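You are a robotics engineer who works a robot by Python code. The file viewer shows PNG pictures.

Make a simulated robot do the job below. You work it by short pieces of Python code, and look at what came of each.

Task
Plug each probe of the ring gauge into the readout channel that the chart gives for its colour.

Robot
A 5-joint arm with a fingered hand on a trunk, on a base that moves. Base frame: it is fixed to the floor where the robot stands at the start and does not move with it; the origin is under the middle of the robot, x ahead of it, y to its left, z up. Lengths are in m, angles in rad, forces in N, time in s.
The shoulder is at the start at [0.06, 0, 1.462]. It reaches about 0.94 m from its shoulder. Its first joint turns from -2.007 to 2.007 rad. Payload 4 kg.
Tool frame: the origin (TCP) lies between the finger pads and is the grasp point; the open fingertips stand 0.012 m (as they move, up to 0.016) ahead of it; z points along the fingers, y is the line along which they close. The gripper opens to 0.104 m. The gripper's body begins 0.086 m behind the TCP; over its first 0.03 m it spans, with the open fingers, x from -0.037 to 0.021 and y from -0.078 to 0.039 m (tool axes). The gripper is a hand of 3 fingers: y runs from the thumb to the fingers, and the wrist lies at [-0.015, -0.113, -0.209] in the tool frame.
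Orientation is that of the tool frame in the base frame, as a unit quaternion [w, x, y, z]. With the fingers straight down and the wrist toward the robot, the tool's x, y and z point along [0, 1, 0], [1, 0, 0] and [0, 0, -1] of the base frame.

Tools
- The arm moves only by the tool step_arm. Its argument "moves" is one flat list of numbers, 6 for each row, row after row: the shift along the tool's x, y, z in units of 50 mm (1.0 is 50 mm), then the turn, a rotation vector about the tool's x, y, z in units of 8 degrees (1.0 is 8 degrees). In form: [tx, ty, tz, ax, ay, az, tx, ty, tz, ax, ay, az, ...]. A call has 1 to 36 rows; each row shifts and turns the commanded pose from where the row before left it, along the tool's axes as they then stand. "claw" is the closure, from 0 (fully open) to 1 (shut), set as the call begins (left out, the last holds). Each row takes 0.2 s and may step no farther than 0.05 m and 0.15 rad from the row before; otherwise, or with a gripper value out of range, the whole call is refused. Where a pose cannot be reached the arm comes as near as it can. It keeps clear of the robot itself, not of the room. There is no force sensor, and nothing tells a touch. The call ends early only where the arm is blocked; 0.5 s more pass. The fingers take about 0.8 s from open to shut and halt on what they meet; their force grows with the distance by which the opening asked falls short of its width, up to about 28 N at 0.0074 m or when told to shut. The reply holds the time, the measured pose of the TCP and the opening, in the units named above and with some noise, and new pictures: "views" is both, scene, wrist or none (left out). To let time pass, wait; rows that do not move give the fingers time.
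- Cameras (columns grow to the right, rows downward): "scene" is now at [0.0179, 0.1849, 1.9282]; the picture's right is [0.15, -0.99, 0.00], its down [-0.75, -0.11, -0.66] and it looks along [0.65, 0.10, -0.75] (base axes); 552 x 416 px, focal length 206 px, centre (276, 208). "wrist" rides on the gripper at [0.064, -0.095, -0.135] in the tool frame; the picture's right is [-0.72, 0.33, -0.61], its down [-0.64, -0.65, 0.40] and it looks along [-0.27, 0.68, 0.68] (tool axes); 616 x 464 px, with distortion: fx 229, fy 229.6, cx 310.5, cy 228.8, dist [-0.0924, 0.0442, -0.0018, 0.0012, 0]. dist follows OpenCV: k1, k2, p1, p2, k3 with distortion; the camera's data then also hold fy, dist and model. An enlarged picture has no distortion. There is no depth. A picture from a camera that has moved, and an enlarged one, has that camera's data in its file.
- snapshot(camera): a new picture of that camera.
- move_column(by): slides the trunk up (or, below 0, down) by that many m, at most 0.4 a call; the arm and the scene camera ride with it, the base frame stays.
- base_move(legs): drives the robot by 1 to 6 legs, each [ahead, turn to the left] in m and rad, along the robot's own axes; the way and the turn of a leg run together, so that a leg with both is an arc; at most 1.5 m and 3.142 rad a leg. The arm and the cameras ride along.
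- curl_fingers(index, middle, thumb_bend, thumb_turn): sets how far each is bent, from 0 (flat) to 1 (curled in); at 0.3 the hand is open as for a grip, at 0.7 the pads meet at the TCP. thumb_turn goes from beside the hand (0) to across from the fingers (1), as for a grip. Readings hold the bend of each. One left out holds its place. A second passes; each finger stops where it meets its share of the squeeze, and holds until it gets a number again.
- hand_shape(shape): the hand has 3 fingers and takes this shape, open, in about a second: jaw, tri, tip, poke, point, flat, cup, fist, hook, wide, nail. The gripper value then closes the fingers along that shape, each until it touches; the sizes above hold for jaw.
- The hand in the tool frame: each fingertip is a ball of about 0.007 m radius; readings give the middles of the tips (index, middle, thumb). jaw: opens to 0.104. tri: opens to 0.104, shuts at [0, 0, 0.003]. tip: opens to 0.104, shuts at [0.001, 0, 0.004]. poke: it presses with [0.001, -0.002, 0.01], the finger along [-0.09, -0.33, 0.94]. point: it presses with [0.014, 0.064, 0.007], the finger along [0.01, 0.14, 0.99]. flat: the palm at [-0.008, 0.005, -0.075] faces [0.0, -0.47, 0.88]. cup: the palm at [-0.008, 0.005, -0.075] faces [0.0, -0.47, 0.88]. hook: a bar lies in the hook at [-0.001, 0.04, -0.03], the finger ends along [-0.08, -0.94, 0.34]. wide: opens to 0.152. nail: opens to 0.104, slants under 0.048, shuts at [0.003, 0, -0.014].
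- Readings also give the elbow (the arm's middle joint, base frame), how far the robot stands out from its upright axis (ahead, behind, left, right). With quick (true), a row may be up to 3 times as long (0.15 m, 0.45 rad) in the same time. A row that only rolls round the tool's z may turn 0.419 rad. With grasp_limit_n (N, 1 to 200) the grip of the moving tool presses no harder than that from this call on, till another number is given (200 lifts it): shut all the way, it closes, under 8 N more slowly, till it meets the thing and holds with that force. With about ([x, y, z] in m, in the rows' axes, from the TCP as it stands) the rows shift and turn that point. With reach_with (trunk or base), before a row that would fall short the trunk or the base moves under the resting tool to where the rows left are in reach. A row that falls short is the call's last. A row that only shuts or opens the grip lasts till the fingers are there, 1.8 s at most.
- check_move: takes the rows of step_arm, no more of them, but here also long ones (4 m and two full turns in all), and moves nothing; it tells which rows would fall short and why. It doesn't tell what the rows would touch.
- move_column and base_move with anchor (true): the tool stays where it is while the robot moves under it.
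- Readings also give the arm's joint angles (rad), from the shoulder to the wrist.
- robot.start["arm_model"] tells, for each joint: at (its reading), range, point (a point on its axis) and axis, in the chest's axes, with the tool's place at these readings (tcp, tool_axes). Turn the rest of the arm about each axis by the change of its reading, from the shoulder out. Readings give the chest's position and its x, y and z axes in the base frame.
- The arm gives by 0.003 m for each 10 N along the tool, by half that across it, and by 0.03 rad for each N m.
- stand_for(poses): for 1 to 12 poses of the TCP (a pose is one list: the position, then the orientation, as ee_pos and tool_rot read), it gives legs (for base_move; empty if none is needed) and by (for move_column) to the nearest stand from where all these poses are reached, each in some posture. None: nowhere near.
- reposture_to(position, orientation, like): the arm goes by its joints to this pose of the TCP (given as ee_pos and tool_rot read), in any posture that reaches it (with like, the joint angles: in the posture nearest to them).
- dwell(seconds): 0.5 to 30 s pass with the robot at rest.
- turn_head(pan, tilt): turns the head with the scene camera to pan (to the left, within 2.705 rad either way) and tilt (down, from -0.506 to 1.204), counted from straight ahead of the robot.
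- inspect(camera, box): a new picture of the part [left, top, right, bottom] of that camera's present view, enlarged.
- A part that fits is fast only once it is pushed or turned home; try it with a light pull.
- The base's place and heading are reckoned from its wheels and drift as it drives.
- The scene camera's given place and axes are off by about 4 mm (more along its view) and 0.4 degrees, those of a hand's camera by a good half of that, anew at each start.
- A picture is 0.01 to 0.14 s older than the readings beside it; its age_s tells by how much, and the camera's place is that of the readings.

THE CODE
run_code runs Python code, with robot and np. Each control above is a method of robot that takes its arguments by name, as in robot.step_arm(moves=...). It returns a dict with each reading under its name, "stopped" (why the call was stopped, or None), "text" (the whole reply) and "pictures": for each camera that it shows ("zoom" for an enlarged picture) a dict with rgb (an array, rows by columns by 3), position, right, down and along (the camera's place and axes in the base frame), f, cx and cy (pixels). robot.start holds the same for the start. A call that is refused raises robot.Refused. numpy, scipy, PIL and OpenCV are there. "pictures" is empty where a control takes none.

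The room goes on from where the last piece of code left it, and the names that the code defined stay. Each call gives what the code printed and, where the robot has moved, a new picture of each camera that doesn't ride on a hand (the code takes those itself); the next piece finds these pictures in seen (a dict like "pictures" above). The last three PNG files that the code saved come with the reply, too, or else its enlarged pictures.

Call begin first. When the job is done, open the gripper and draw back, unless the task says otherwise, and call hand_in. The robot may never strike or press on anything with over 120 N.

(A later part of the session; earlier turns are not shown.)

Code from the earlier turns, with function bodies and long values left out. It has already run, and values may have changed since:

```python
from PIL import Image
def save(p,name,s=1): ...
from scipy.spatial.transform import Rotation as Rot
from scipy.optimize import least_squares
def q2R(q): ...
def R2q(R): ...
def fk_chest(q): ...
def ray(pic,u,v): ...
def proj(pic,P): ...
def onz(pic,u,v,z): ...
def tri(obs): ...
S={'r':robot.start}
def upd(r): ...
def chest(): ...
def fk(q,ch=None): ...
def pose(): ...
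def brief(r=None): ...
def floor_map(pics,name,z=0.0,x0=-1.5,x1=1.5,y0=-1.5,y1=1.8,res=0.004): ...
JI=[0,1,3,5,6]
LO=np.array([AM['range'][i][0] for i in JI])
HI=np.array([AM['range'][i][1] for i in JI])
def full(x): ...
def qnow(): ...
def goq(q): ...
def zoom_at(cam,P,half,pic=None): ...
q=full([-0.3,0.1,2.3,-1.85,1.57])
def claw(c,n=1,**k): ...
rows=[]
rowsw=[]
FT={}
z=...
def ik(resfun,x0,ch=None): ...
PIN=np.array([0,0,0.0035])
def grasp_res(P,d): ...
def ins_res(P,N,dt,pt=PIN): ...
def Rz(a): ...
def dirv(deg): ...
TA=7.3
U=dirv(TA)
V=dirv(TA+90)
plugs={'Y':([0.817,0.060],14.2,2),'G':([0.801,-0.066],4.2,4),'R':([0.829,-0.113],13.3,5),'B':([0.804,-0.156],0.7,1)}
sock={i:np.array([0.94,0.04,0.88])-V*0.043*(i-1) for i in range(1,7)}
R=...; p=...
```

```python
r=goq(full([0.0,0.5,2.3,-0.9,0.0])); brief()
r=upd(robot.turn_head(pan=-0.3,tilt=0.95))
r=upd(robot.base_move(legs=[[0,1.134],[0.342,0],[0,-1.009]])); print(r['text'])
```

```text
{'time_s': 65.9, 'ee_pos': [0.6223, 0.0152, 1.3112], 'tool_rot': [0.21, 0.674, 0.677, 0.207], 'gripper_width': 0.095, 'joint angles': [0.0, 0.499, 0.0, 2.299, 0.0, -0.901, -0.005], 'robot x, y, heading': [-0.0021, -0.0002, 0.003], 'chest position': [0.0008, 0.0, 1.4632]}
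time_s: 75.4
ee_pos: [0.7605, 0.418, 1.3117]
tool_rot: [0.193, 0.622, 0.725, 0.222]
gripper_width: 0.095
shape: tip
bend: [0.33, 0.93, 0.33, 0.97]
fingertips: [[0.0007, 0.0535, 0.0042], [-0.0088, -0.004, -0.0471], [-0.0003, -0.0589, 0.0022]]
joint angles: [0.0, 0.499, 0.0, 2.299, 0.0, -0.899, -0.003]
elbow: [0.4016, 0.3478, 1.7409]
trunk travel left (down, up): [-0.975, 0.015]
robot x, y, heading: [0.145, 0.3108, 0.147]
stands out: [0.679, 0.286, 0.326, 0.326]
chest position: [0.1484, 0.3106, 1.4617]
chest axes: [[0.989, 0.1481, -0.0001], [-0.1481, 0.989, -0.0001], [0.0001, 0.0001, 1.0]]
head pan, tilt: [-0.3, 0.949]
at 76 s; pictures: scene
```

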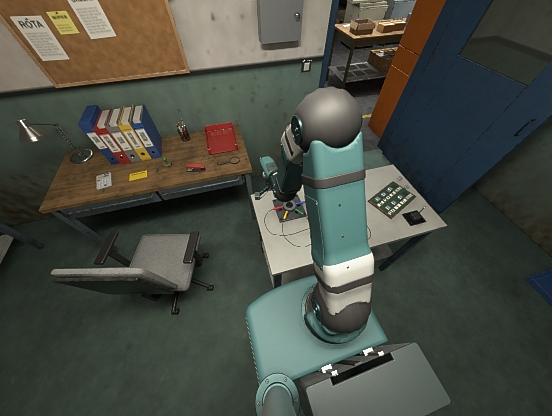

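```python
q=full([-0.9,0.9,1.4,1.2,0.0]); print(fk(q)[0]); r=goq(q); brief()
w=robot.snapshot(camera='wrist')['pictures']['wrist']; save(w,'a.png',1.5); wb=w
r=upd(robot.turn_head(pan=-0.55,tilt=0.9))
zB=robot.inspect(camera='scene',box=[200,150,380,286])['pictures']['zoom']; save(zB,'b.png',2)
```

```text
[0.4254 0.728  1.2268]
{'time_s': 80.7, 'ee_pos': [0.4252, 0.7289, 1.2259], 'tool_rot': [-0.124, 0.227, 0.847, -0.464], 'gripper_width': 0.095, 'joint angles': [-0.899, 0.901, 0.0, 1.4, 0.0, 1.196, 0.002], 'robot x, y, heading': [0.145, 0.3108, 0.147], 'chest position': [0.1482, 0.3107, 1.4617]}
at 83 s; pictures: scene, a.png, b.png
```

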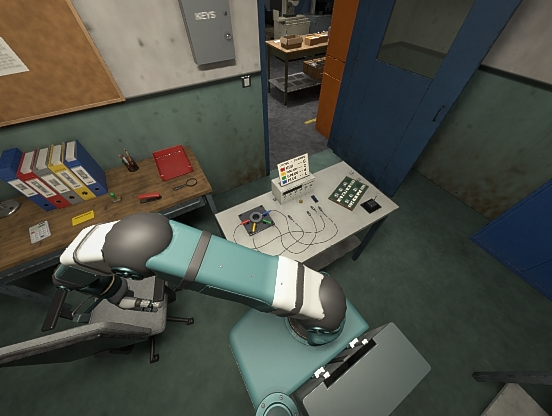

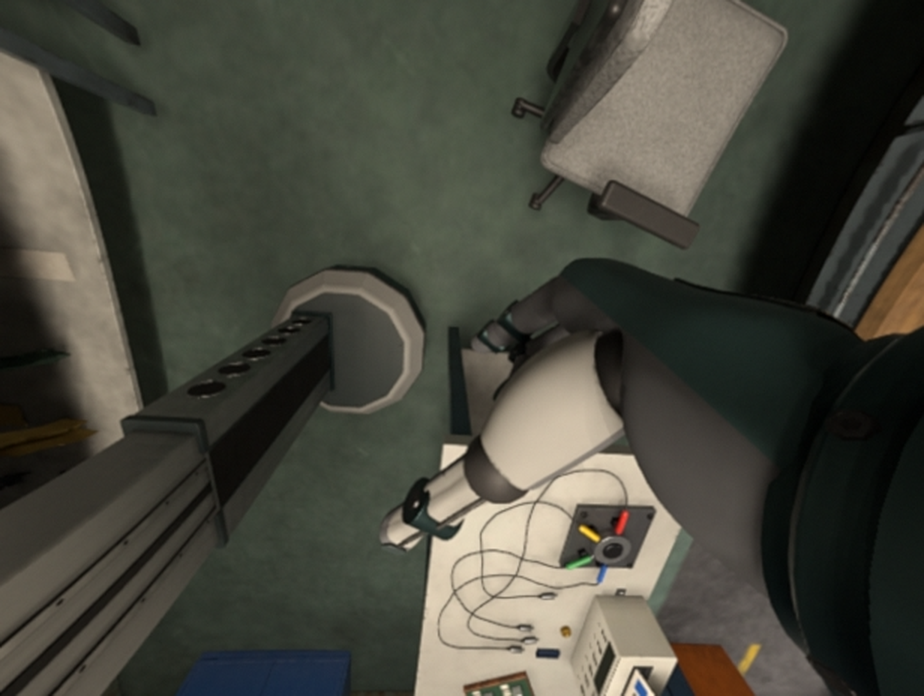

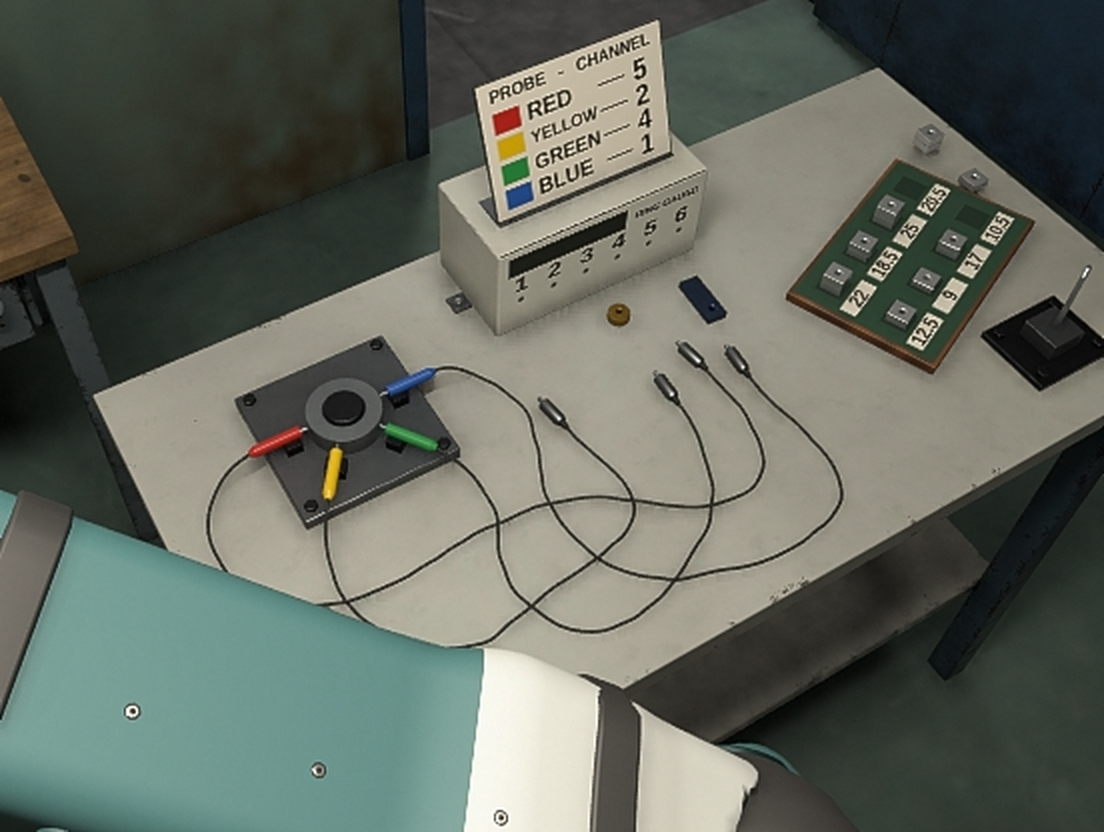

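```python
c=np.array(S['r']['robot x, y, heading'][:2])
for zz in (0.05,0.2):
    print(zz,[round(float(np.linalg.norm(onz(wb,u/1.5,v/1.5,zz)[:2]-c)),3) for u,v in [(426,340),(415,295),(380,270),(335,266),(290,285),(398,398),(360,413)]])
for n,(u,v,z) in dict(leg=(450,327,0),leg2=(459,327,0),corner=(443,445,0.84),edge=(415,690,0.84)).items():
    P=onz(wb,u/1.5,v/1.5,z); print(n,P,P@U,P@V)
for n,uv in dict(BL=(94,394),E1=(640,680),E2=(1100,429),p1t=(538,398),p1b=(567,427),p2t=(655,370),p2b=(679,405),p3t=(677,341),p3b=(707,369),p4t=(726,345),p4b=(751,376),roL=(497,334),roR=(692,250)).items():
    P=onz(zB,uv[0]/2,uv[1]/2,0.843); print(n,P,round(P@U,4),round(P@V,4))
print(np.r_[c,0]@U,np.r_[c,0]@V)
```

```text
0.05 [0.285, 0.298, 0.288, 0.285, 0.315, 0.322, 0.355]
0.2 [0.296, 0.326, 0.318, 0.297, 0.288, 0.27, 0.267]
leg [0.5133 0.4196 0.    ] 0.5624203042128956 0.3509761177620107
leg2 [0.55  0.428 0.   ] 0.599935690937051 0.35466502655787185
corner [0.4841 0.4347 0.84  ] 0.535376293589057 0.3696593129826035
edge [ 0.5832 -0.3784  0.84  ] 0.5303907535232902 -0.44947955328939665
BL [1.0306 0.4947 0.843 ] 1.0851 0.3597
E1 [0.5163 0.1092 0.843 ] 0.526 0.0427
E2 [ 0.5762 -0.464   0.843 ] 0.5126 -0.5335
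p1t [0.8414 0.0602 0.843 ] 0.8422 -0.0472
p1b [0.7953 0.0482 0.843 ] 0.795 -0.0533
p2t [ 0.8263 -0.0725  0.843 ] 0.8104 -0.1769
p2b [ 0.7748 -0.0737  0.843 ] 0.7592 -0.1715
p3t [ 0.8527 -0.1141  0.843 ] 0.8313 -0.2215
p3b [ 0.8055 -0.1251  0.843 ] 0.7831 -0.2265
p4t [ 0.8267 -0.1611  0.843 ] 0.7995 -0.2648
p4b [ 0.7787 -0.1641  0.843 ] 0.7515 -0.2617
roL [0.9391 0.0649 0.843 ] 0.9397 -0.055
roR [ 0.9668 -0.1969  0.843 ] 0.934 -0.3182
0.18331637452885402 0.28985642450978544
at 83 s; pictures: none, as the robot has not moved
```

```python
r=goq(full([0.0,0.5,2.3,-0.9,0.0]))
r=upd(robot.base_move(legs=[[0,1.192],[0.085,0],[0,-1.862]])); brief()
r=upd(robot.turn_head(pan=-0.15,tilt=0.8))
c=np.array(S['r']['robot x, y, heading'][:2]); print(np.r_[c,0]@U,np.r_[c,0]@V, np.degrees(S['r']['robot x, y, heading'][2]))
w=robot.snapshot(camera='wrist')['pictures']['wrist']; save(w,'a.png',1.5)
```

```text
{'time_s': 96.2, 'ee_pos': [0.7121, 0.0918, 1.3102], 'tool_rot': [0.254, 0.83, 0.476, 0.144], 'gripper_width': 0.095, 'joint angles': [-0.002, 0.501, 0.0, 2.297, 0.0, -0.897, -0.002], 'robot x, y, heading': [0.1654, 0.3917, -0.53], 'chest position': [0.1692, 0.3934, 1.4631]}
0.2138305479935399 0.36750856689985123 -30.25217158290747
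at 98 s; pictures: scene, a.png
```

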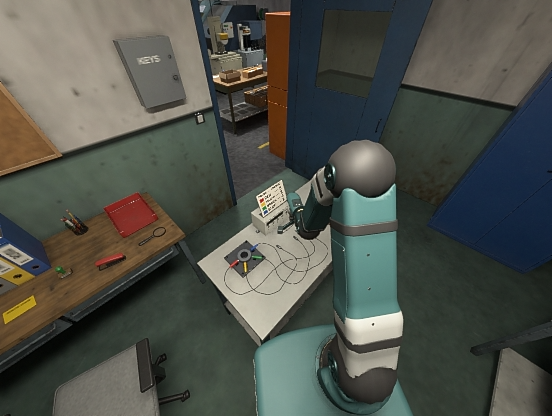

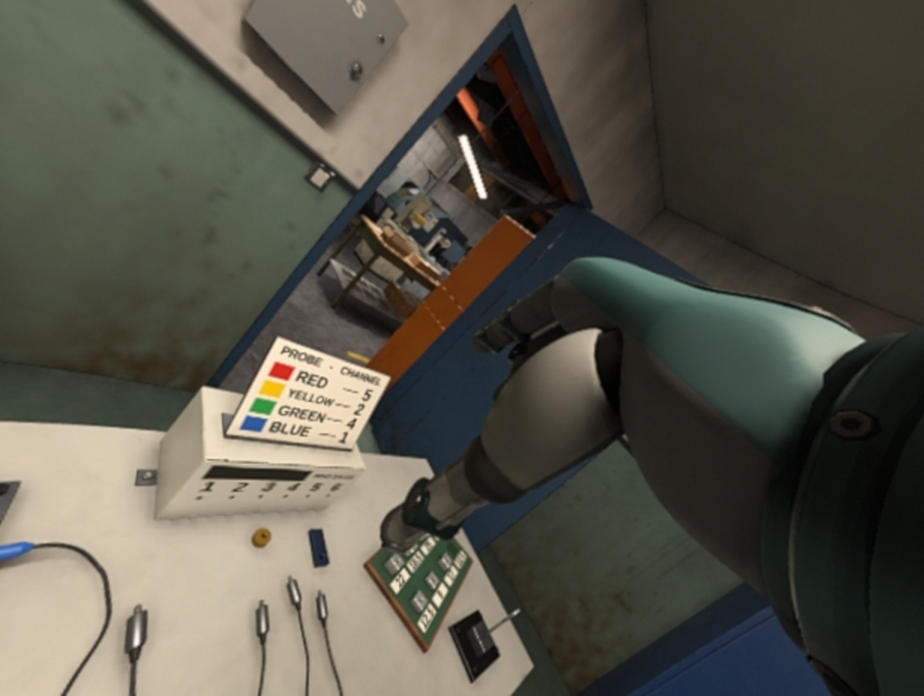

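```python
def look_ik(C,T,x0):
    # wrist camera at C, looking at T
    def f(p,R):
        c=p+R@CAMP; a=R@CAMA; d=(T-C)/np.linalg.norm(T-C)
        return np.r_[c-C,0.1*(a-d)]
    return ik(f,x0)
p,R=pose()
CAMP=R.T@(w['position']-p); CAMA=R.T@w['along']; CAMR=R.T@w['right']; CAMD=R.T@w['down']
print(CAMP,CAMA,CAMR,CAMD)
r=upd(robot.move_column(by=-0.25)); brief()
x=[0.2,0.45,1.75,0.75,0.6]; p,R=fk(full(x)); print(p,p+R@CAMP,R@CAMA)
```

```text
[ 0.0656 -0.0938 -0.1353] [-0.2665  0.6849  0.6782] [-0.7207  0.3256 -0.612 ] [-0.64   -0.6519  0.4068]
{'time_s': 103.4, 'ee_pos': [0.7125, 0.0939, 1.061], 'tool_rot': [0.254, 0.829, 0.476, 0.145], 'gripper_width': 0.095, 'joint angles': [-0.002, 0.503, 0.0, 2.295, 0.0, -0.897, -0.002], 'robot x, y, heading': [0.1654, 0.3917, -0.53], 'chest position': [0.1686, 0.3951, 1.2137]}
[0.6248 0.045  1.0894] [0.6662 0.0757 1.2591] [-0.0905 -0.3197 -0.9432]
at 103 s; pictures: scene
```

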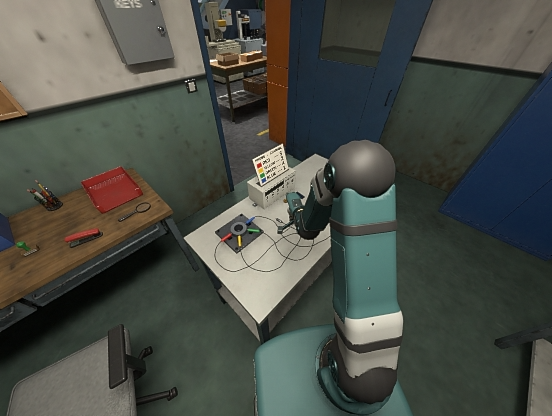

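```python
DEG8=np.radians(8)
def rows_from_poses(PS):
    rows=[]
    for (p0,R0),(p1,R1) in zip(PS[:-1],PS[1:]):
        rows.append(np.r_[R0.T@(p1-p0)/0.05,Rot.from_matrix(R0.T@R1).as_rotvec()/DEG8])
    return np.array(rows)
def run_rows(rows,**k):
    r=None
    for i in range(0,len(rows),36):
        r=upd(robot.step_arm(moves=[float(v) for v in np.array(rows[i:i+36]).ravel()],**k))
        if r.get('stopped'): break
    return r
def movej(x1,dp=0.03,da=0.1,**k):
    x0=qnow()[JI]; x1=np.array(x1,float); ch=chest()
    T=[fk(full(x0+(x1-x0)*t),ch) for t in np.linspace(0,1,21)]
    L=max(np.linalg.norm(b[0]-a[0]) for a,b in zip(T,T[1:]))*20; A=max(Rot.from_matrix(a[1].T@b[1]).magnitude() for a,b in zip(T,T[1:]))*20
    n=int(max(1,np.ceil(L/dp),np.ceil(A/da)))
    PS=[fk(full(x0+(x1-x0)*t),ch) for t in np.linspace(0,1,n+1)]
    zmin=min(p[2] for p,_ in PS)
    r=run_rows(rows_from_poses(PS),**k)
    print('movej n',n,'zmin',round(zmin,3),'qerr',(qnow()[JI]-x1).round(3))
    return r
r=movej([0.15,0.55,1.75,0.65,0.9]); print(r['text'])
w=robot.snapshot(camera='wrist')['pictures']['wrist']; save(w,'a.png',1.5)
```

```text
movej n 15 zmin 1.02 qerr [0.002 0.    0.001 0.003 0.002]
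time_s: 108.9
ee_pos: [0.6557, 0.0562, 1.0408]
tool_rot: [-0.26, 0.963, 0.017, 0.072]
gripper_width: 0.095
shape: tip
bend: [0.33, 0.93, 0.33, 0.97]
fingertips: [[0.0007, 0.0535, 0.0042], [-0.0088, -0.004, -0.0471], [-0.0003, -0.0589, 0.0022]]
joint angles: [0.152, 0.55, 0.0, 1.751, 0.0, 0.653, 0.902]
elbow: [0.3805, 0.2285, 1.4816]
joints allow a turn about the tool's z of: [0.0, 0.0]
trunk travel left (down, up): [-0.725, 0.265]
robot x, y, heading: [0.1654, 0.3917, -0.53]
stands out: [0.643, 0.286, 0.326, 0.326]
chest position: [0.1685, 0.3951, 1.2136]
chest axes: [[0.8621, -0.5068, -0.0001], [0.5068, 0.8621, -0.0001], [0.0001, 0.0, 1.0]]
head pan, tilt: [-0.15, 0.799]
at 109 s; pictures: scene, a.png
```

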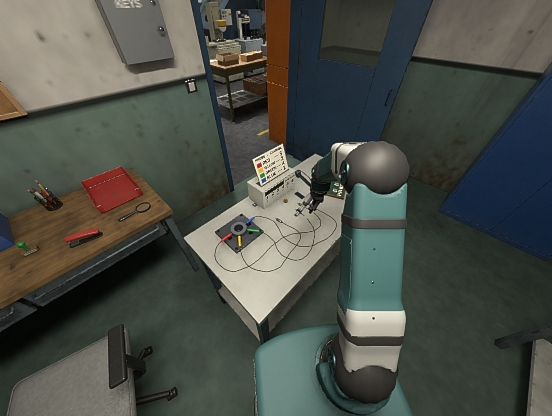

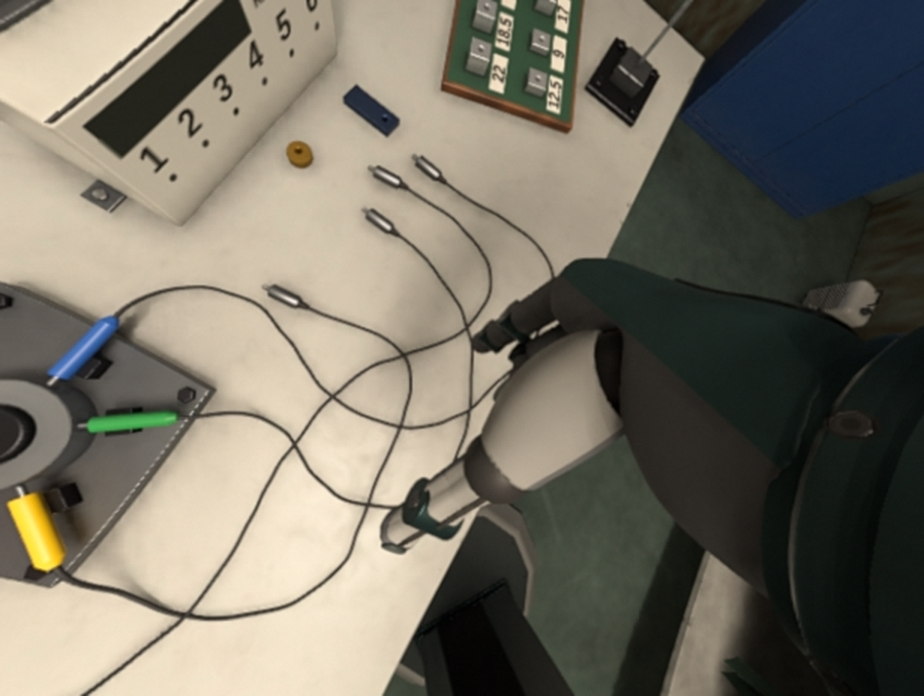

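```python
def wz(box): return robot.inspect(camera='wrist',box=box)['pictures']['zoom']
W1=w
a=wz([180,205,330,318]); b=wz([220,85,323,163]); c=wz([90,20,230,126]); d=wz([150,160,253,238])
W1a,W1b,W1c,W1d=a,b,c,d
Image.fromarray(np.vstack([np.hstack([a['rgb'],b['rgb']]),np.hstack([c['rgb'],d['rgb']])])).save('a.png')
zs=robot.inspect(camera='scene',box=[210,190,342,280])['pictures']['zoom']; save(zs,'b.png',2)
print({k:v for k,v in b.items() if k!='rgb'})
```

```text
{'position': array([0.6968, 0.0702, 1.2143]), 'right': array([-0.768 , -0.5874,  0.2552]), 'down': array([-0.6277,  0.7696, -0.1176]), 'along': array([-0.1273, -0.2506, -0.9597]), 'f': 1279.2, 'cx': 535.3, 'cy': 830.8, 'age_s': 0.108}
at 113 s; pictures: a.png, b.png
```

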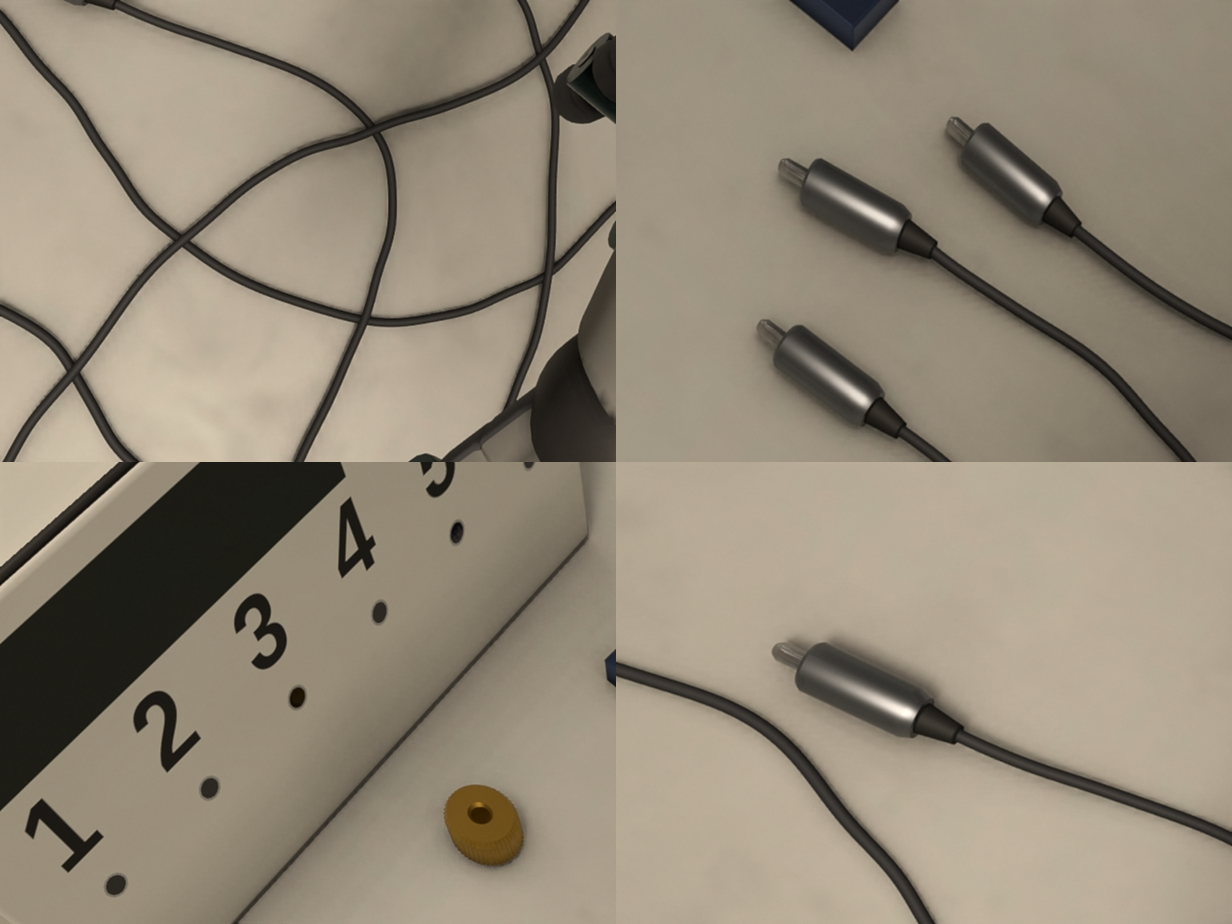

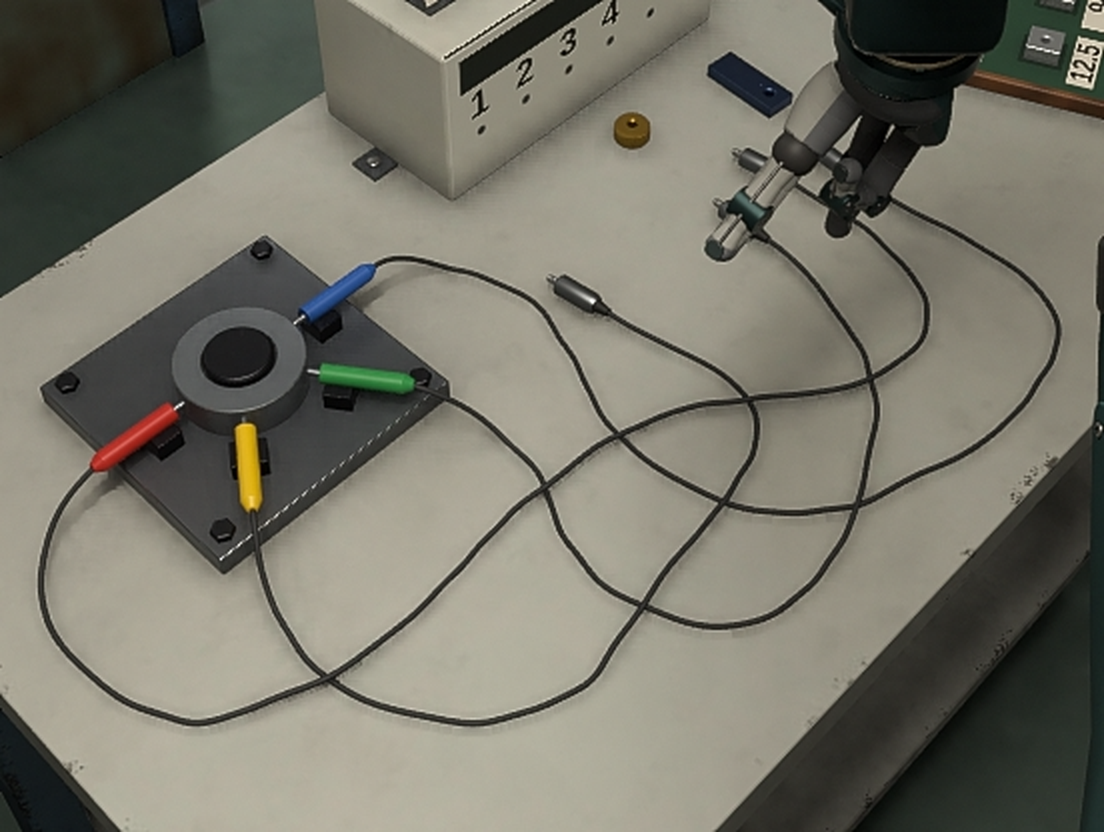

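```python
sw={1:(115,885-462),2:(209,788-462),3:(297,697-462),4:(379,612-462),5:(457,532-462)}
ss={1:(482,129),2:(526,99),3:(569,69),4:(610,40),5:(650,13)}
for i in sw:
    P,e=tri([(W1c,*sw[i]),(zs,ss[i][0]/2,ss[i][1]/2)]); sock[i]=P; print(i,P,e,round(P@U,4),round(P@V,4))
print('Y tip',tri([(W1d,774-616,649-462),(zs,548/2,278/2)]))
print('Y rear',tri([(W1d,960-616,737-462),(zs,609/2,312/2)]))
print('ring',tri([(W1c,480,812-462),(zs,632/2,123/2)]))
pts={'Y':(W1d,(774-616,649-462),(960-616,737-462)),'G':(W1b,(758-616,323),(902-616,430)),'R':(W1b,(780-616,163),(934-616,251)),'B':(W1b,(949-616,120),(1078-616,231))}
PL={}
for k,(pic,t,b) in pts.items():
    T=onz(pic,*t,0.847); B=onz(pic,*b,0.847); d=(T-B); L=np.linalg.norm(d); d/=L
    PL[k]=(T-0.025*d,d)
    x,e=ik(grasp_res(PL[k][0],d),[0.1,1.0,1.5,-0.5,1.0]); p,R=fk(full(x)); dt=R.T@d
    x2,e2=ik(ins_res(sock[plugs[k][2]]-0.017*U,U,dt),x); p2,R2=fk(full(x2))
    print(k,T,B,round(L,4),round(np.degrees(np.arctan2(d[1],d[0])),1),x.round(2),round(e,4),'lean',round(np.degrees(np.arcsin(dt[2]))),'|',x2.round(2),round(e2,4),'tilt',round(np.degrees(np.arcsin(R2[2,1]))))
```

```text
1 [0.9391 0.0386 0.8957] [0.003, 0.003] 0.9364 -0.081
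2 [ 0.9448 -0.0029  0.8945] [0.0031, 0.0031] 0.9368 -0.123
3 [ 0.9494 -0.0442  0.895 ] [0.0031, 0.0031] 0.9361 -0.1645
4 [ 0.9543 -0.0853  0.8954] [0.003, 0.003] 0.9357 -0.2059
5 [ 0.9613 -0.1285  0.8926] [0.0031, 0.0031] 0.9372 -0.2497
Y tip (array([0.8436, 0.0612, 0.8461]), [0.0032, 0.0032])
Y rear (array([0.7953, 0.0499, 0.847 ]), [0.0024, 0.0024])
ring (array([ 0.9157, -0.0732,  0.8502]), [0.0029, 0.0029])
Y [0.8464 0.0626 0.847 ] [0.7974 0.0513 0.847 ] 0.0503 13.0 [ 0.    1.22  1.63 -0.78  1.14] 0.0 lean 53 | [-0.    1.3   1.11 -0.19  1.32] 0.0 tilt -12
G [ 0.8294 -0.0689  0.847 ] [ 0.7795 -0.0723  0.847 ] 0.05 3.9 [ 0.16  1.29  1.41 -0.62  1.13] 0.0 lean 52 | [ 0.08  1.48  0.76 -0.11  1.18] 0.0 tilt -3
R [ 0.8567 -0.1118  0.847 ] [ 0.8081 -0.123   0.847 ] 0.0499 13.0 [ 0.18  1.36  1.03 -0.08  0.83] 0.0 lean 33 | [0.12 1.68 0.21 0.4  0.98] 0.0321 tilt -4
B [ 0.8316 -0.1598  0.847 ] [ 0.7811 -0.1607  0.847 ] 0.0504 1.0 [ 0.25  1.39  1.08 -0.33  1.06] 0.0 lean 47 | [-0.04  1.22  1.18 -0.06  1.35] 0.0 tilt -17
at 113 s; pictures: none, as the robot has not moved
```

```python
dY=np.array([np.cos(np.radians(52)),0,np.sin(np.radians(52))])
x,e=ik(ins_res(sock[2]-0.09*U+[0,0,0.02],U,dY),[0,1.2,1.3,-0.3,1.3]); print(x,e)
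claw(0.7)
r=movej(x); brief()
L=[]
for i in range(6):
    rr=robot.snapshot(camera='wrist'); w=rr['pictures']['wrist']; L.append(np.r_[w['position'],w['along'],w['right']])
print(rr.keys()); print(np.array(L))
L=[]
for i in range(5):
    rr=upd(robot.dwell(seconds=0.5)); L.append(np.r_[rr['ee_pos'],rr['tool_rot'],rr['joint angles']])
print(np.array(L))
save(w,'a.png',1.5)
zz=zoom_at('wrist',sock[2],52,w); save(zz,'b.png',1.5)
```

```text
[ 0.0609  1.1223  1.4707 -0.443   1.2148] 3.07498397155583e-11
movej n 12 zmin 0.917 qerr [ 0.    -0.     0.002  0.003 -0.004]
{'time_s': 119.9, 'ee_pos': [0.85, -0.0166, 0.9149], 'tool_rot': [-0.072, 0.899, 0.036, 0.431], 'gripper_width': 0.0319, 'joint angles': [0.061, 1.122, 0.0, 1.473, 0.0, -0.44, 1.211], 'robot x, y, heading': [0.1654, 0.3917, -0.53], 'chest position': [0.1685, 0.3951, 1.2136]}
dict_keys(['stopped', 'text', 'taken', 'pictures'])
[[ 0.776   0.0562  1.0585  0.4411 -0.5672 -0.6955 -0.8809 -0.4218 -0.2148]
 [ 0.776   0.0562  1.0585  0.4411 -0.5672 -0.6955 -0.8809 -0.4218 -0.2148]
 [ 0.776   0.0562  1.0585  0.4411 -0.5672 -0.6955 -0.8809 -0.4218 -0.2148]
 [ 0.776   0.0562  1.0585  0.4411 -0.5672 -0.6955 -0.8809 -0.4218 -0.2148]
 [ 0.776   0.0562  1.0585  0.4411 -0.5672 -0.6955 -0.8809 -0.4218 -0.2148]
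 [ 0.776   0.0562  1.0585  0.4411 -0.5672 -0.6955 -0.8809 -0.4218 -0.2148]]
[[ 0.85   -0.0166  0.9148 -0.072   0.899   0.036   0.431   0.061   1.122   0.      1.473   0.     -0.44    1.211 ]
 [ 0.85   -0.0166  0.9148 -0.072   0.899   0.036   0.431   0.061   1.122   0.      1.473   0.     -0.44    1.211 ]
 [ 0.85   -0.0166  0.9148 -0.072   0.899   0.036   0.431   0.061   1.122   0.      1.473   0.     -0.44    1.211 ]
 [ 0.85   -0.0166  0.9148 -0.072   0.899   0.036   0.431   0.061   1.122   0.      1.473   0.     -0.44    1.211 ]
 [ 0.85   -0.0166  0.9148 -0.072   0.899   0.036   0.431   0.061   1.122   0.      1.473   0.     -0.44    1.211 ]]
at 122 s; pictures: scene, a.png, b.png
```

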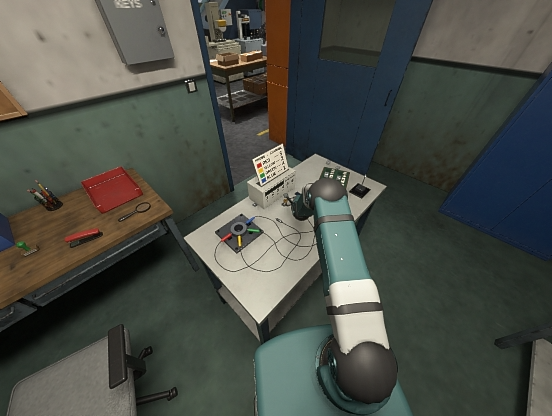

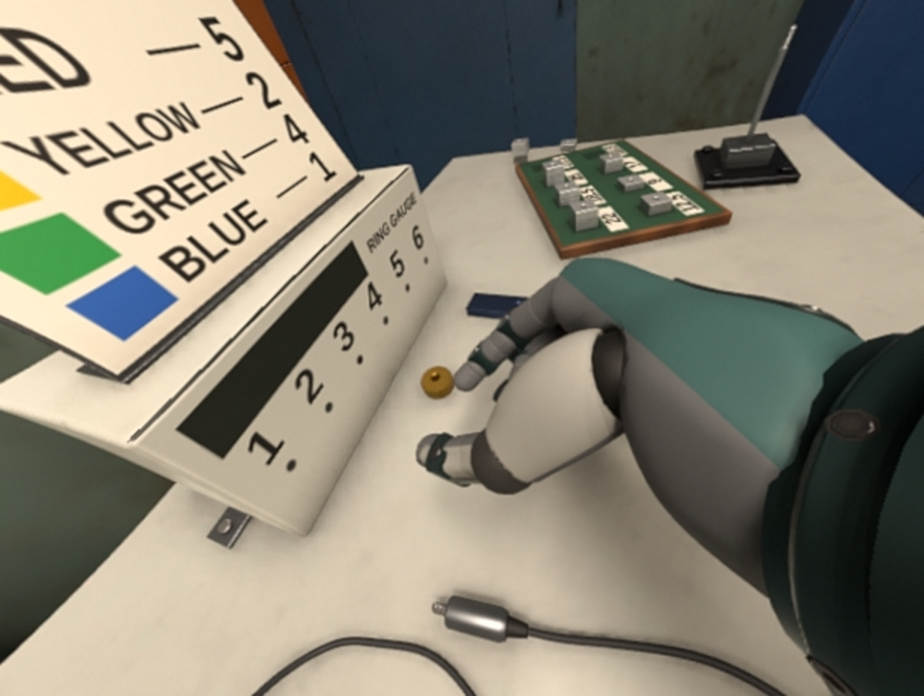

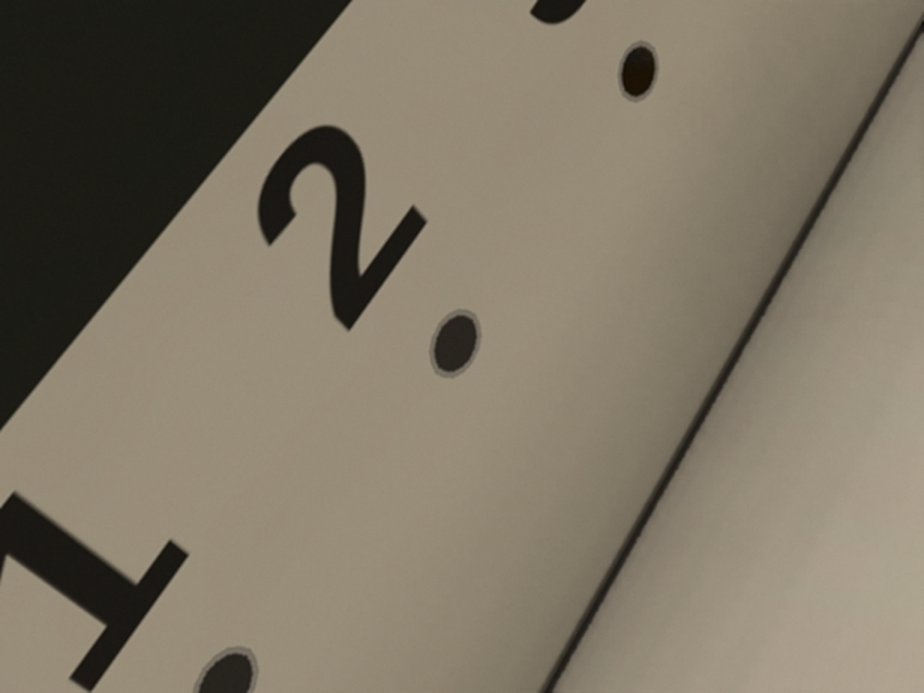

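```python
from scipy import ndimage as ndi
sock[6]=sock[5]-0.042*V
def blob(pic,uv,rad):
    g=pic['rgb'].astype(float).mean(2); H,W=g.shape
    u,v=uv; 
    if u<rad*1.5 or v<rad*1.5 or u>W-rad*1.5 or v>H-rad*1.5: return None
    R_=int(rad*3.2); u0,v0=max(0,int(u)-R_),max(0,int(v)-R_); s=ndi.gaussian_filter(g[v0:int(v)+R_,u0:int(u)+R_],0.7)
    bg=np.percentile(s,70); m=s<bg*0.55
    lab,n=ndi.label(m); best=None
    for i in range(1,n+1):
        mm=ndi.binary_fill_holes(lab==i); A=mm.sum()
        if mm[0].any() or mm[-1].any() or mm[:,0].any() or mm[:,-1].any(): continue
        if A<0.2*np.pi*rad**2 or A>2.0*np.pi*rad**2: continue
        cy,cx=ndi.center_of_mass(mm); dd=np.hypot(cx+u0-u,cy+v0-v)
        if best is None or dd<best[0]: best=(dd,cx+u0,cy+v0,A)
    return None if best is None else (best[1],best[2])
OBS=[]; TP=[]
def see_socks(groups=((1,2),(3,4),(5,6)),store=OBS):
    w=robot.snapshot(camera='wrist')['pictures']['wrist']; p,R=pose(); TP.append((p,R,w))
    out=[]
    for gset in groups:
        uv=proj(w,np.array([sock[i] for i in gset]))
        if (uv[:,0]<20).any() or (uv[:,0]>596).any() or (uv[:,1]<20).any() or (uv[:,1]>444).any(): continue
        z=zoom_at('wrist',np.mean([sock[i] for i in gset],0),56,w)
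        for i in gset:
            pv=proj(z,sock[i])[0]; rad=0.0033*z['f']/((sock[i]-z['position'])@z['along'])
            b=blob(z,pv,rad)
            if b is not None: store.append((i,z,b)); out.append((i,np.round(np.array(b)-pv,1).tolist()))
    return out
print(see_socks())
def lean(th): return np.array([np.cos(np.radians(th)),0,np.sin(np.radians(th))])
for (i,du,dz,th) in [(2,0.06,0.0,52),(1,0.07,0.03,40),(4,0.08,0.01,55),(4,0.12,0.06,62),(2,0.16,0.03,62),(1,0.14,0.08,35)]:
    x,e=ik(ins_res(sock[i]-du*U+[0,0,dz],U,lean(th)),qnow()[JI]); print(x.round(2),round(e,4))
    if e<1e-3:
        movej(x); upd(robot.dwell(seconds=0.5)); print(see_socks())
```

```text
[(1, [-10.1, 4.3]), (2, [-10.4, 3.1]), (3, [-9.4, 4.2]), (4, [-7.6, 4.2]), (5, [-8.3, 0.5]), (6, [-6.2, -0.2])]
[ 0.03  1.21  1.31 -0.34  1.26] 0.0
movej n 2 zmin 0.897 qerr [ 0.     0.004 -0.001 -0.01   0.001]
[(1, [1.7, 5.1]), (2, [-1.6, 6.1]), (3, [-2.6, 8.6]), (4, [-2.3, 9.4]), (5, [-2.8, 4.9]), (6, [-1.5, 4.6])]
[-0.    1.05  1.38  0.01  1.24] 0.0
movej n 3 zmin 0.896 qerr [ 0.    -0.    -0.     0.001 -0.001]
[(1, [-19.2, 3.2]), (2, [-17.2, 3.0]), (3, [-16.5, 3.2]), (4, [-14.9, 3.8]), (5, [-11.5, 1.8]), (6, [-9.4, 1.7])]
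[ 0.13  1.32  1.18 -0.55  1.06] 0.0
movej n 6 zmin 0.907 qerr [-0.     0.001  0.     0.001 -0.002]
[(2, [-14.5, 19.0]), (3, [-11.5, 17.8]), (4, [-8.4, 16.0]), (5, [-10.9, 10.6]), (6, [-7.7, 8.9])]
[ 0.16  1.31  1.36 -1.12  0.83] 0.0069
[ 0.13  1.23  1.68 -1.26  0.93] 0.0
movej n 5 zmin 0.906 qerr [ 0.001 -0.005  0.003  0.005  0.002]
[(1, [-15.7, 27.3]), (2, [-13.6, 19.0]), (3, [-11.8, 18.6]), (4, [-9.3, 17.1]), (5, [-10.3, 8.9]), (6, [-8.3, 7.9])]
[0.06 0.83 1.62 0.03 1.13] 0.0
movej n 9 zmin 0.928 qerr [ 0.002 -0.002  0.002  0.001  0.003]
[(1, [-8.1, -1.0]), (2, [-7.9, -1.5]), (3, [-7.4, -1.3]), (4, [-6.3, -1.3]), (5, [-5.5, -1.9]), (6, [-4.1, -1.9])]
at 133 s; pictures: scene, 143_zoom.png, 144_zoom.png, 145_zoom.png
```

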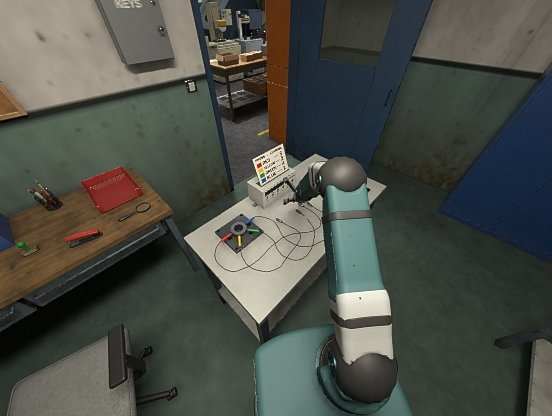

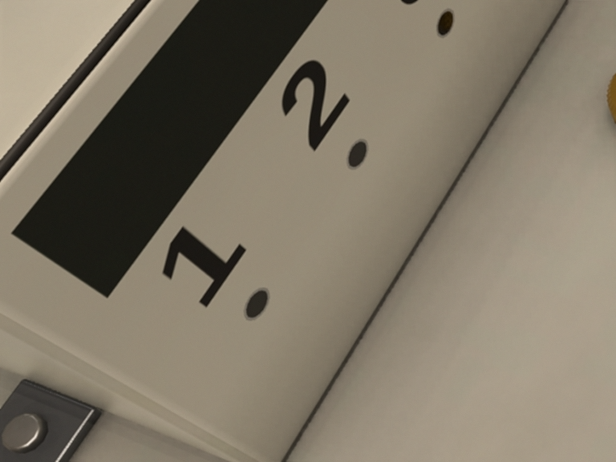

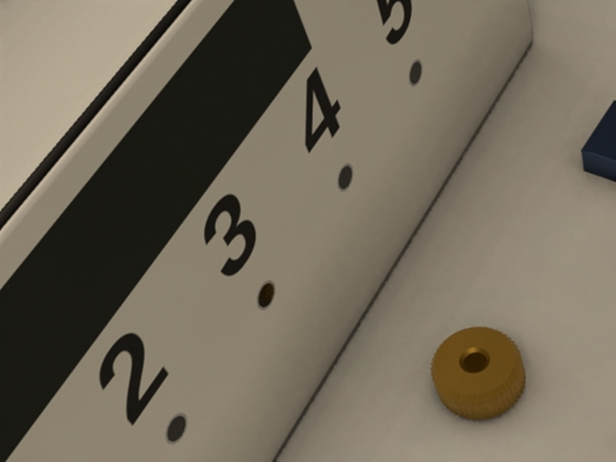

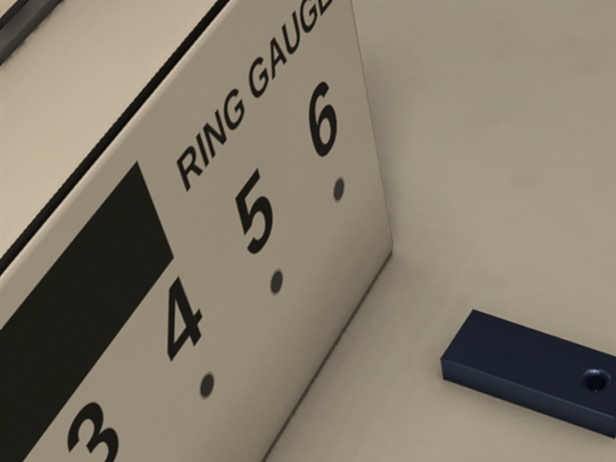

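```python
for x in [[0.05,0.85,1.55,0.0,0.4],[0.05,0.85,1.5,0.1,-0.2],[0.1,0.9,1.5,0.1,1.7],[0.25,0.95,1.45,0.0,1.2],[-0.05,1.0,1.6,-0.4,0.7]]:
    p,R=fk(full(x)); print(p,p+R@CAMP,round(p@U,3),round((p+R@CAMP)@U,3))
def camfix(pic,c):
    Rc=np.stack([pic['right'],pic['down'],pic['along']],1); U_,_,Vt=np.linalg.svd(Rc); Rc=U_@Vt
    R2=Rc@Rot.from_rotvec(c[3:6]).as_matrix(); o=dict(pic); o['position']=pic['position']+Rc@c[:3]
    o['right'],o['down'],o['along']=R2[:,0],R2[:,1],R2[:,2]; return o
def sockmodel(s): 
    v=dirv(np.degrees(s[3])+90); return {i:s[:3]-v*s[4]*(i-1) for i in range(1,7)}
def ba(obs,c0=np.zeros(6),fixc=False):
    def f(x):
        c=c0 if fixc else x[5:]; sk=sockmodel(x[:5]); res=[]
        for i,z,b in obs:
            zz=camfix(z,c); d=(sk[i]-zz['position'])@zz['along']
            res+=list((proj(zz,sk[i])[0]-b)*d/z['f']*1000)
        return np.r_[res,x[5:8]/0.0025*0.5,x[8:]/0.005*0.5]
    s=least_squares(f,np.r_[sock[1],np.radians(TA),0.042,c0],x_scale=1e-3)
    return s.x,s.fun[:-6].reshape(-1,2)
x,res=ba(OBS); print(x,np.degrees(x[3]),res.std())
for (i,z,b),rr in zip(OBS,res): print(i,z['position'],rr.round(2))
```

```text
[0.8086 0.0109 0.9816] [0.767  0.1075 1.1243] 0.803 0.774
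[ 0.7921 -0.002   0.9816] [0.7362 0.1132 1.1041] 0.785 0.745
[ 0.8149 -0.0294  0.9821] [ 0.7681 -0.0137  1.1523] 0.805 0.76
[ 0.7617 -0.1186  0.9716] [ 0.7285 -0.0608  1.1358] 0.74 0.715
[0.8571 0.0705 0.9284] [0.7851 0.16   1.0634] 0.859 0.799
[ 0.94    0.0377  0.886   0.1238  0.0423  0.0045  0.0014  0.0032 -0.0042  0.0005 -0.0068] 7.0925557789063065 0.5003027079101021
1 [0.776  0.0562 1.0585] [0.7  0.42]
2 [0.776  0.0562 1.0585] [0.6  0.54]
3 [0.776  0.0562 1.0585] [0.51 0.56]
4 [0.776  0.0562 1.0585] [0.45 0.63]
5 [0.776  0.0562 1.0585] [0.49 0.68]
6 [0.776  0.0562 1.0585] [0.42 0.79]
1 [0.8068 0.0513 1.0409] [-1.21  0.24]
2 [0.8068 0.0513 1.0409] [-1.08  0.13]
3 [0.8068 0.0513 1.0409] [-0.98 -0.02]
4 [0.8068 0.0513 1.0409] [-0.87 -0.08]
5 [0.8068 0.0513 1.0409] [-0.82 -0.15]
6 [0.8068 0.0513 1.0409] [-0.77 -0.21]
1 [0.8251 0.0712 1.0942] [ 1.   -0.59]
2 [0.8251 0.0712 1.0942] [ 0.88 -0.4 ]
3 [0.8251 0.0712 1.0942] [ 0.78 -0.15]
4 [0.8251 0.0712 1.0942] [ 0.74 -0.1 ]
5 [0.8251 0.0712 1.0942] [ 0.68 -0.09]
6 [0.8251 0.0712 1.0942] [ 0.67 -0.07]
2 [0.7856 0.0062 1.0219] [ 0.44 -0.33]
3 [0.7856 0.0062 1.0219] [ 0.33 -0.38]
4 [0.7856 0.0062 1.0219] [ 0.19 -0.35]
5 [0.7856 0.0062 1.0219] [ 0.07 -0.32]
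6 [0.7856 0.0062 1.0219] [-0.08 -0.27]
1 [0.6791 0.1008 0.9954] [-0.53  0.3 ]
2 [0.6791 0.1008 0.9954] [-0.23  0.12]
3 [0.6791 0.1008 0.9954] [ 0.04 -0.08]
4 [0.6791 0.1008 0.9954] [ 0.21 -0.2 ]
5 [0.6791 0.1008 0.9954] [ 0.22 -0.14]
6 [0.6791 0.1008 0.9954] [ 0.27 -0.22]
1 [0.7666 0.0662 1.1462] [-0.3  -0.35]
2 [0.7666 0.0662 1.1462] [-0.36 -0.17]
3 [0.7666 0.0662 1.1462] [-0.48 -0.04]
4 [0.7666 0.0662 1.1462] [-0.53  0.07]
5 [0.7666 0.0662 1.1462] [-0.62  0.09]
6 [0.7666 0.0662 1.1462] [-0.65  0.17]
at 133 s; pictures: none, as the robot has not moved
```

```python
xs,_=ba(OBS); CF=xs[5:]; sock=sockmodel(xs[:5])
def see_socks(groups=((1,2),(3,4),(5,6)),store=OBS,show=False):
    w=robot.snapshot(camera='wrist')['pictures']['wrist']; p,R=pose(); TP.append((p,R,w))
    out=[]; wf=camfix(w,CF)
    for gset in groups:
        uv=proj(wf,np.array([sock[i] for i in gset]))
        if (uv[:,0]<20).any() or (uv[:,0]>596).any() or (uv[:,1]<20).any() or (uv[:,1]>444).any(): continue
        z=zoom_at('wrist',np.mean([sock[i] for i in gset],0),56,wf); zf=camfix(z,CF)
        for i in gset:
            pv=proj(zf,sock[i])[0]; rad=0.0033*z['f']/((sock[i]-z['position'])@z['along'])
            b=blob(z,pv,rad)
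            if b is not None: store.append((i,z,b)); out.append((i,np.round(np.array(b)-pv,1).tolist()))
    return out
for x in [[0.05,0.85,1.55,0.0,0.4],[0.05,0.85,1.5,0.1,-0.2],[-0.05,1.0,1.6,-0.4,0.7],[0.1,0.9,1.5,0.1,1.7],[0.25,0.95,1.45,0.0,1.2],[0.2,0.9,1.5,0.3,1.9],[0.05,0.8,1.5,0.5,0.8]]:
    movej(x); upd(robot.dwell(seconds=0.5)); print(see_socks())
xs,res=ba(OBS); print(xs,np.degrees(xs[3]),res.std())
last=None
for (i,z,b),rr in zip(OBS,res):
    if last is None or np.any(z['position']!=last): print(); print(z['position'],end=' ')
    last=z['position']; print(i,rr.round(1),end=' ')
w=robot.snapshot(camera='wrist')['pictures']['wrist']; save(w,'a.png',1.5)
```

```text
movej n 8 zmin 0.979 qerr [ 0.001  0.    -0.002  0.002 -0.002]
[(1, [12.7, -15.6]), (2, [11.6, -14.0]), (3, [11.3, -12.9]), (4, [10.7, -12.0]), (5, [10.3, -11.4]), (6, [9.9, -10.5])]
movej n 6 zmin 0.98 qerr [ 0.001 -0.002  0.004 -0.009  0.005]
[(2, [24.9, -16.4]), (3, [22.6, -15.7]), (4, [21.0, -14.4]), (5, [19.2, -13.1])]
movej n 9 zmin 0.928 qerr [-0.001 -0.002  0.002  0.    -0.002]
[(1, [8.3, -19.9]), (2, [7.8, -18.3]), (3, [7.0, -16.6]), (4, [6.6, -15.4]), (5, [6.1, -14.3]), (6, [5.7, -13.2])]
movej n 12 zmin 0.929 qerr [ 0.001  0.004 -0.004  0.003  0.003]
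[(1, [-2.3, 22.9]), (2, [-2.3, 20.2]), (3, [-2.5, 18.5]), (4, [-2.5, 16.8]), (5, [-2.2, 16.0]), (6, [-2.1, 14.9])]
movej n 5 zmin 0.972 qerr [-0.004  0.001  0.002 -0.003  0.003]
[(2, [-12.6, 26.2]), (3, [-9.5, 21.0]), (4, [-7.5, 17.5]), (5, [-5.9, 14.8]), (6, [-4.5, 13.0])]
movej n 8 zmin 0.957 qerr [ 0.001 -0.001 -0.003  0.004  0.001]
[]
movej n 13 zmin 0.957 qerr [ 0.001 -0.006  0.008 -0.004 -0.008]
[(1, [-1.2, -8.6]), (2, [-0.6, -8.7]), (3, [-0.6, -8.6]), (4, [-0.6, -8.4]), (5, [-0.2, -8.1]), (6, [-0.1, -7.8])]
[ 0.9446  0.0393  0.8898  0.1179  0.0419 -0.0017  0.0016  0.0037  0.0006  0.0018  0.0017] 6.755523303774601 0.5218400786565438

[0.776  0.0562 1.0585] 1 [0.4 0.7] 2 [0.3 0.7] 3 [0.3 0.7] 4 [0.2 0.7] 5 [0.2 0.8] 6 [0.1 0.9] 
[0.8068 0.0513 1.0409] 1 [-1.4  0.4] 2 [-1.2  0.1] 3 [-1.1 -0.1] 4 [-1.  -0.2] 5 [-1.  -0.3] 6 [-1.  -0.4] 
[0.8251 0.0712 1.0942] 1 [ 0.9 -0.7] 2 [ 0.8 -0.7] 3 [ 0.7 -0.6] 4 [ 0.7 -0.6] 5 [ 0.6 -0.6] 6 [ 0.6 -0.6] 
[0.7856 0.0062 1.0219] 2 [ 0.2 -0.1] 3 [ 0.2 -0.4] 4 [ 0.2 -0.4] 5 [ 0.2 -0.5] 6 [ 0.1 -0.5] 
[0.6791 0.1008 0.9954] 1 [ 0.4 -0.3] 2 [ 0.5 -0.4] 3 [ 0.6 -0.5] 4 [ 0.7 -0.5] 5 [ 0.7 -0.4] 6 [ 0.7 -0.4] 
[0.7666 0.0662 1.1462] 1 [-1.   0.1] 2 [-1.   0.1] 3 [-1.1  0.2] 4 [-1.1  0.2] 5 [-1.2  0.3] 6 [-1.2  0.4] 
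[0.766  0.1072 1.1233] 1 [-0.1 -0.1] 2 [-0.2 -0. ] 3 [-0.2 -0. ] 4 [-0.3  0.1] 5 [-0.4  0.2] 6 [-0.5  0.2] 
[0.736  0.1113 1.1028] 2 [-0.1 -0.2] 3 [ 0.  -0.1] 4 [-0.  -0.1] 5 [ 0.  -0.1] 
[0.7841 0.1598 1.0632] 1 [0.5 0.5] 2 [0.3 0.6] 3 [0.3 0.7] 4 [0.2 0.8] 5 [0.1 0.9] 6 [0.1 0.9] 
[ 0.7688 -0.0155  1.1517] 1 [0.6 0.1] 2 [0.5 0.1] 3 [0.5 0.3] 4 [0.5 0.3] 5 [0.4 0.3] 6 [0.3 0.3] 
[ 0.7292 -0.0577  1.1338] 2 [-0.  -0.2] 3 [-0.1 -0.3] 4 [-0.1 -0.3] 5 [-0.1 -0.3] 6 [-0.2 -0.3] 
[0.7771 0.0893 1.1604] 1 [-0.1 -0.5] 2 [-0.  -0.4] 3 [ 0.2 -0.3] 4 [ 0.2 -0.3] 5 [ 0.2 -0.1] 6 [ 0.2 -0.1]
at 151 s; pictures: scene, a.png
```

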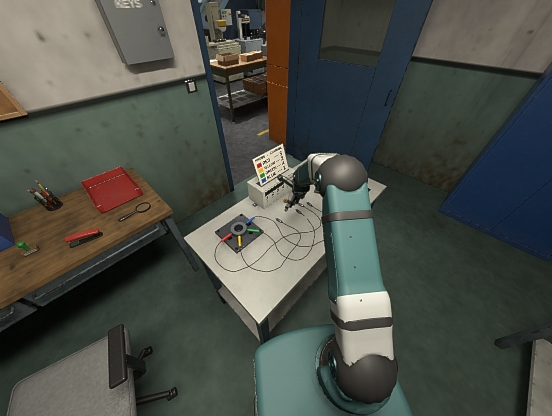

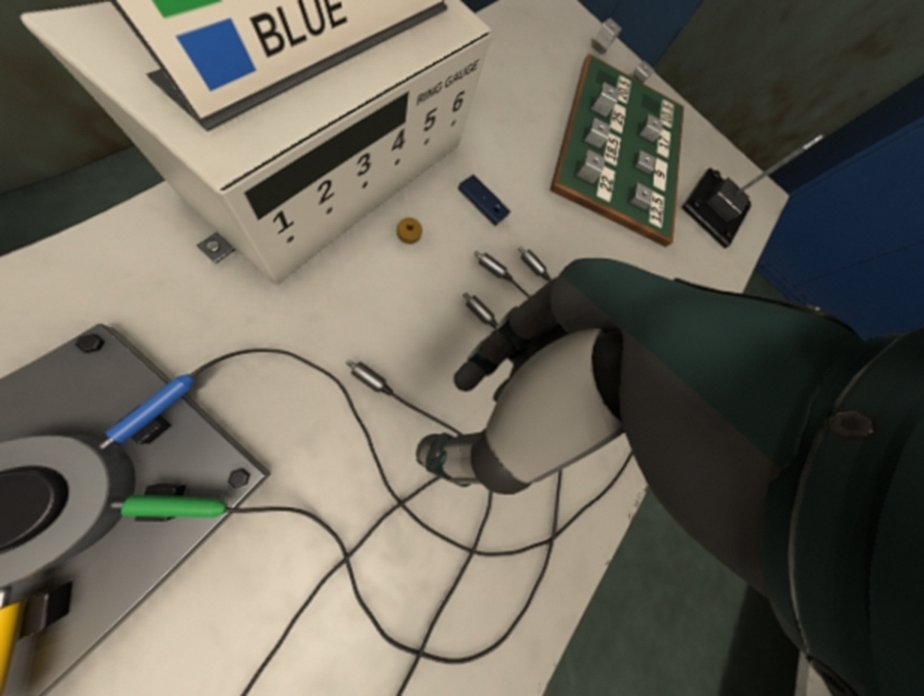

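```python
CF=xs[5:].copy(); sock=sockmodel(xs[:5]); NA=np.degrees(xs[3]); N=dirv(NA); NV=dirv(NA+90)
def wpic(): return camfix(robot.snapshot(camera='wrist')['pictures']['wrist'],CF)
def wzoom(P,half=52): return camfix(zoom_at('wrist',P,half,wpic()),CF)
YV=[wzoom(PL['Y'][0])]
P,d=PL['Y']
xg,e=ik(grasp_res(P+[0,0,0.05],d),[0,1.2,1.6,-0.8,1.1]); print(xg,e)
movej(xg); upd(robot.dwell(seconds=0.5)); YV.append(wzoom(P))
xg,e=ik(grasp_res(P+[0,0,0.02]-0.03*d,d),xg); print(xg,e)
movej(xg); upd(robot.dwell(seconds=0.5)); YV.append(wzoom(P))
for z,n in zip(YV,'abc'): save(z,n+'.png',2)
```

```text
[ 0.0007  1.0881  1.7256 -0.7363  1.1391] 8.066910183822298e-13
movej n 8 zmin 0.899 qerr [ 0.001 -0.001 -0.009  0.01  -0.001]
[ 0.032   1.1165  1.7525 -0.7375  1.0776] 7.18061951141842e-15
movej n 2 zmin 0.869 qerr [-0.001  0.004 -0.001 -0.009  0.002]
at 155 s; pictures: scene, a.png, b.png, c.png
```

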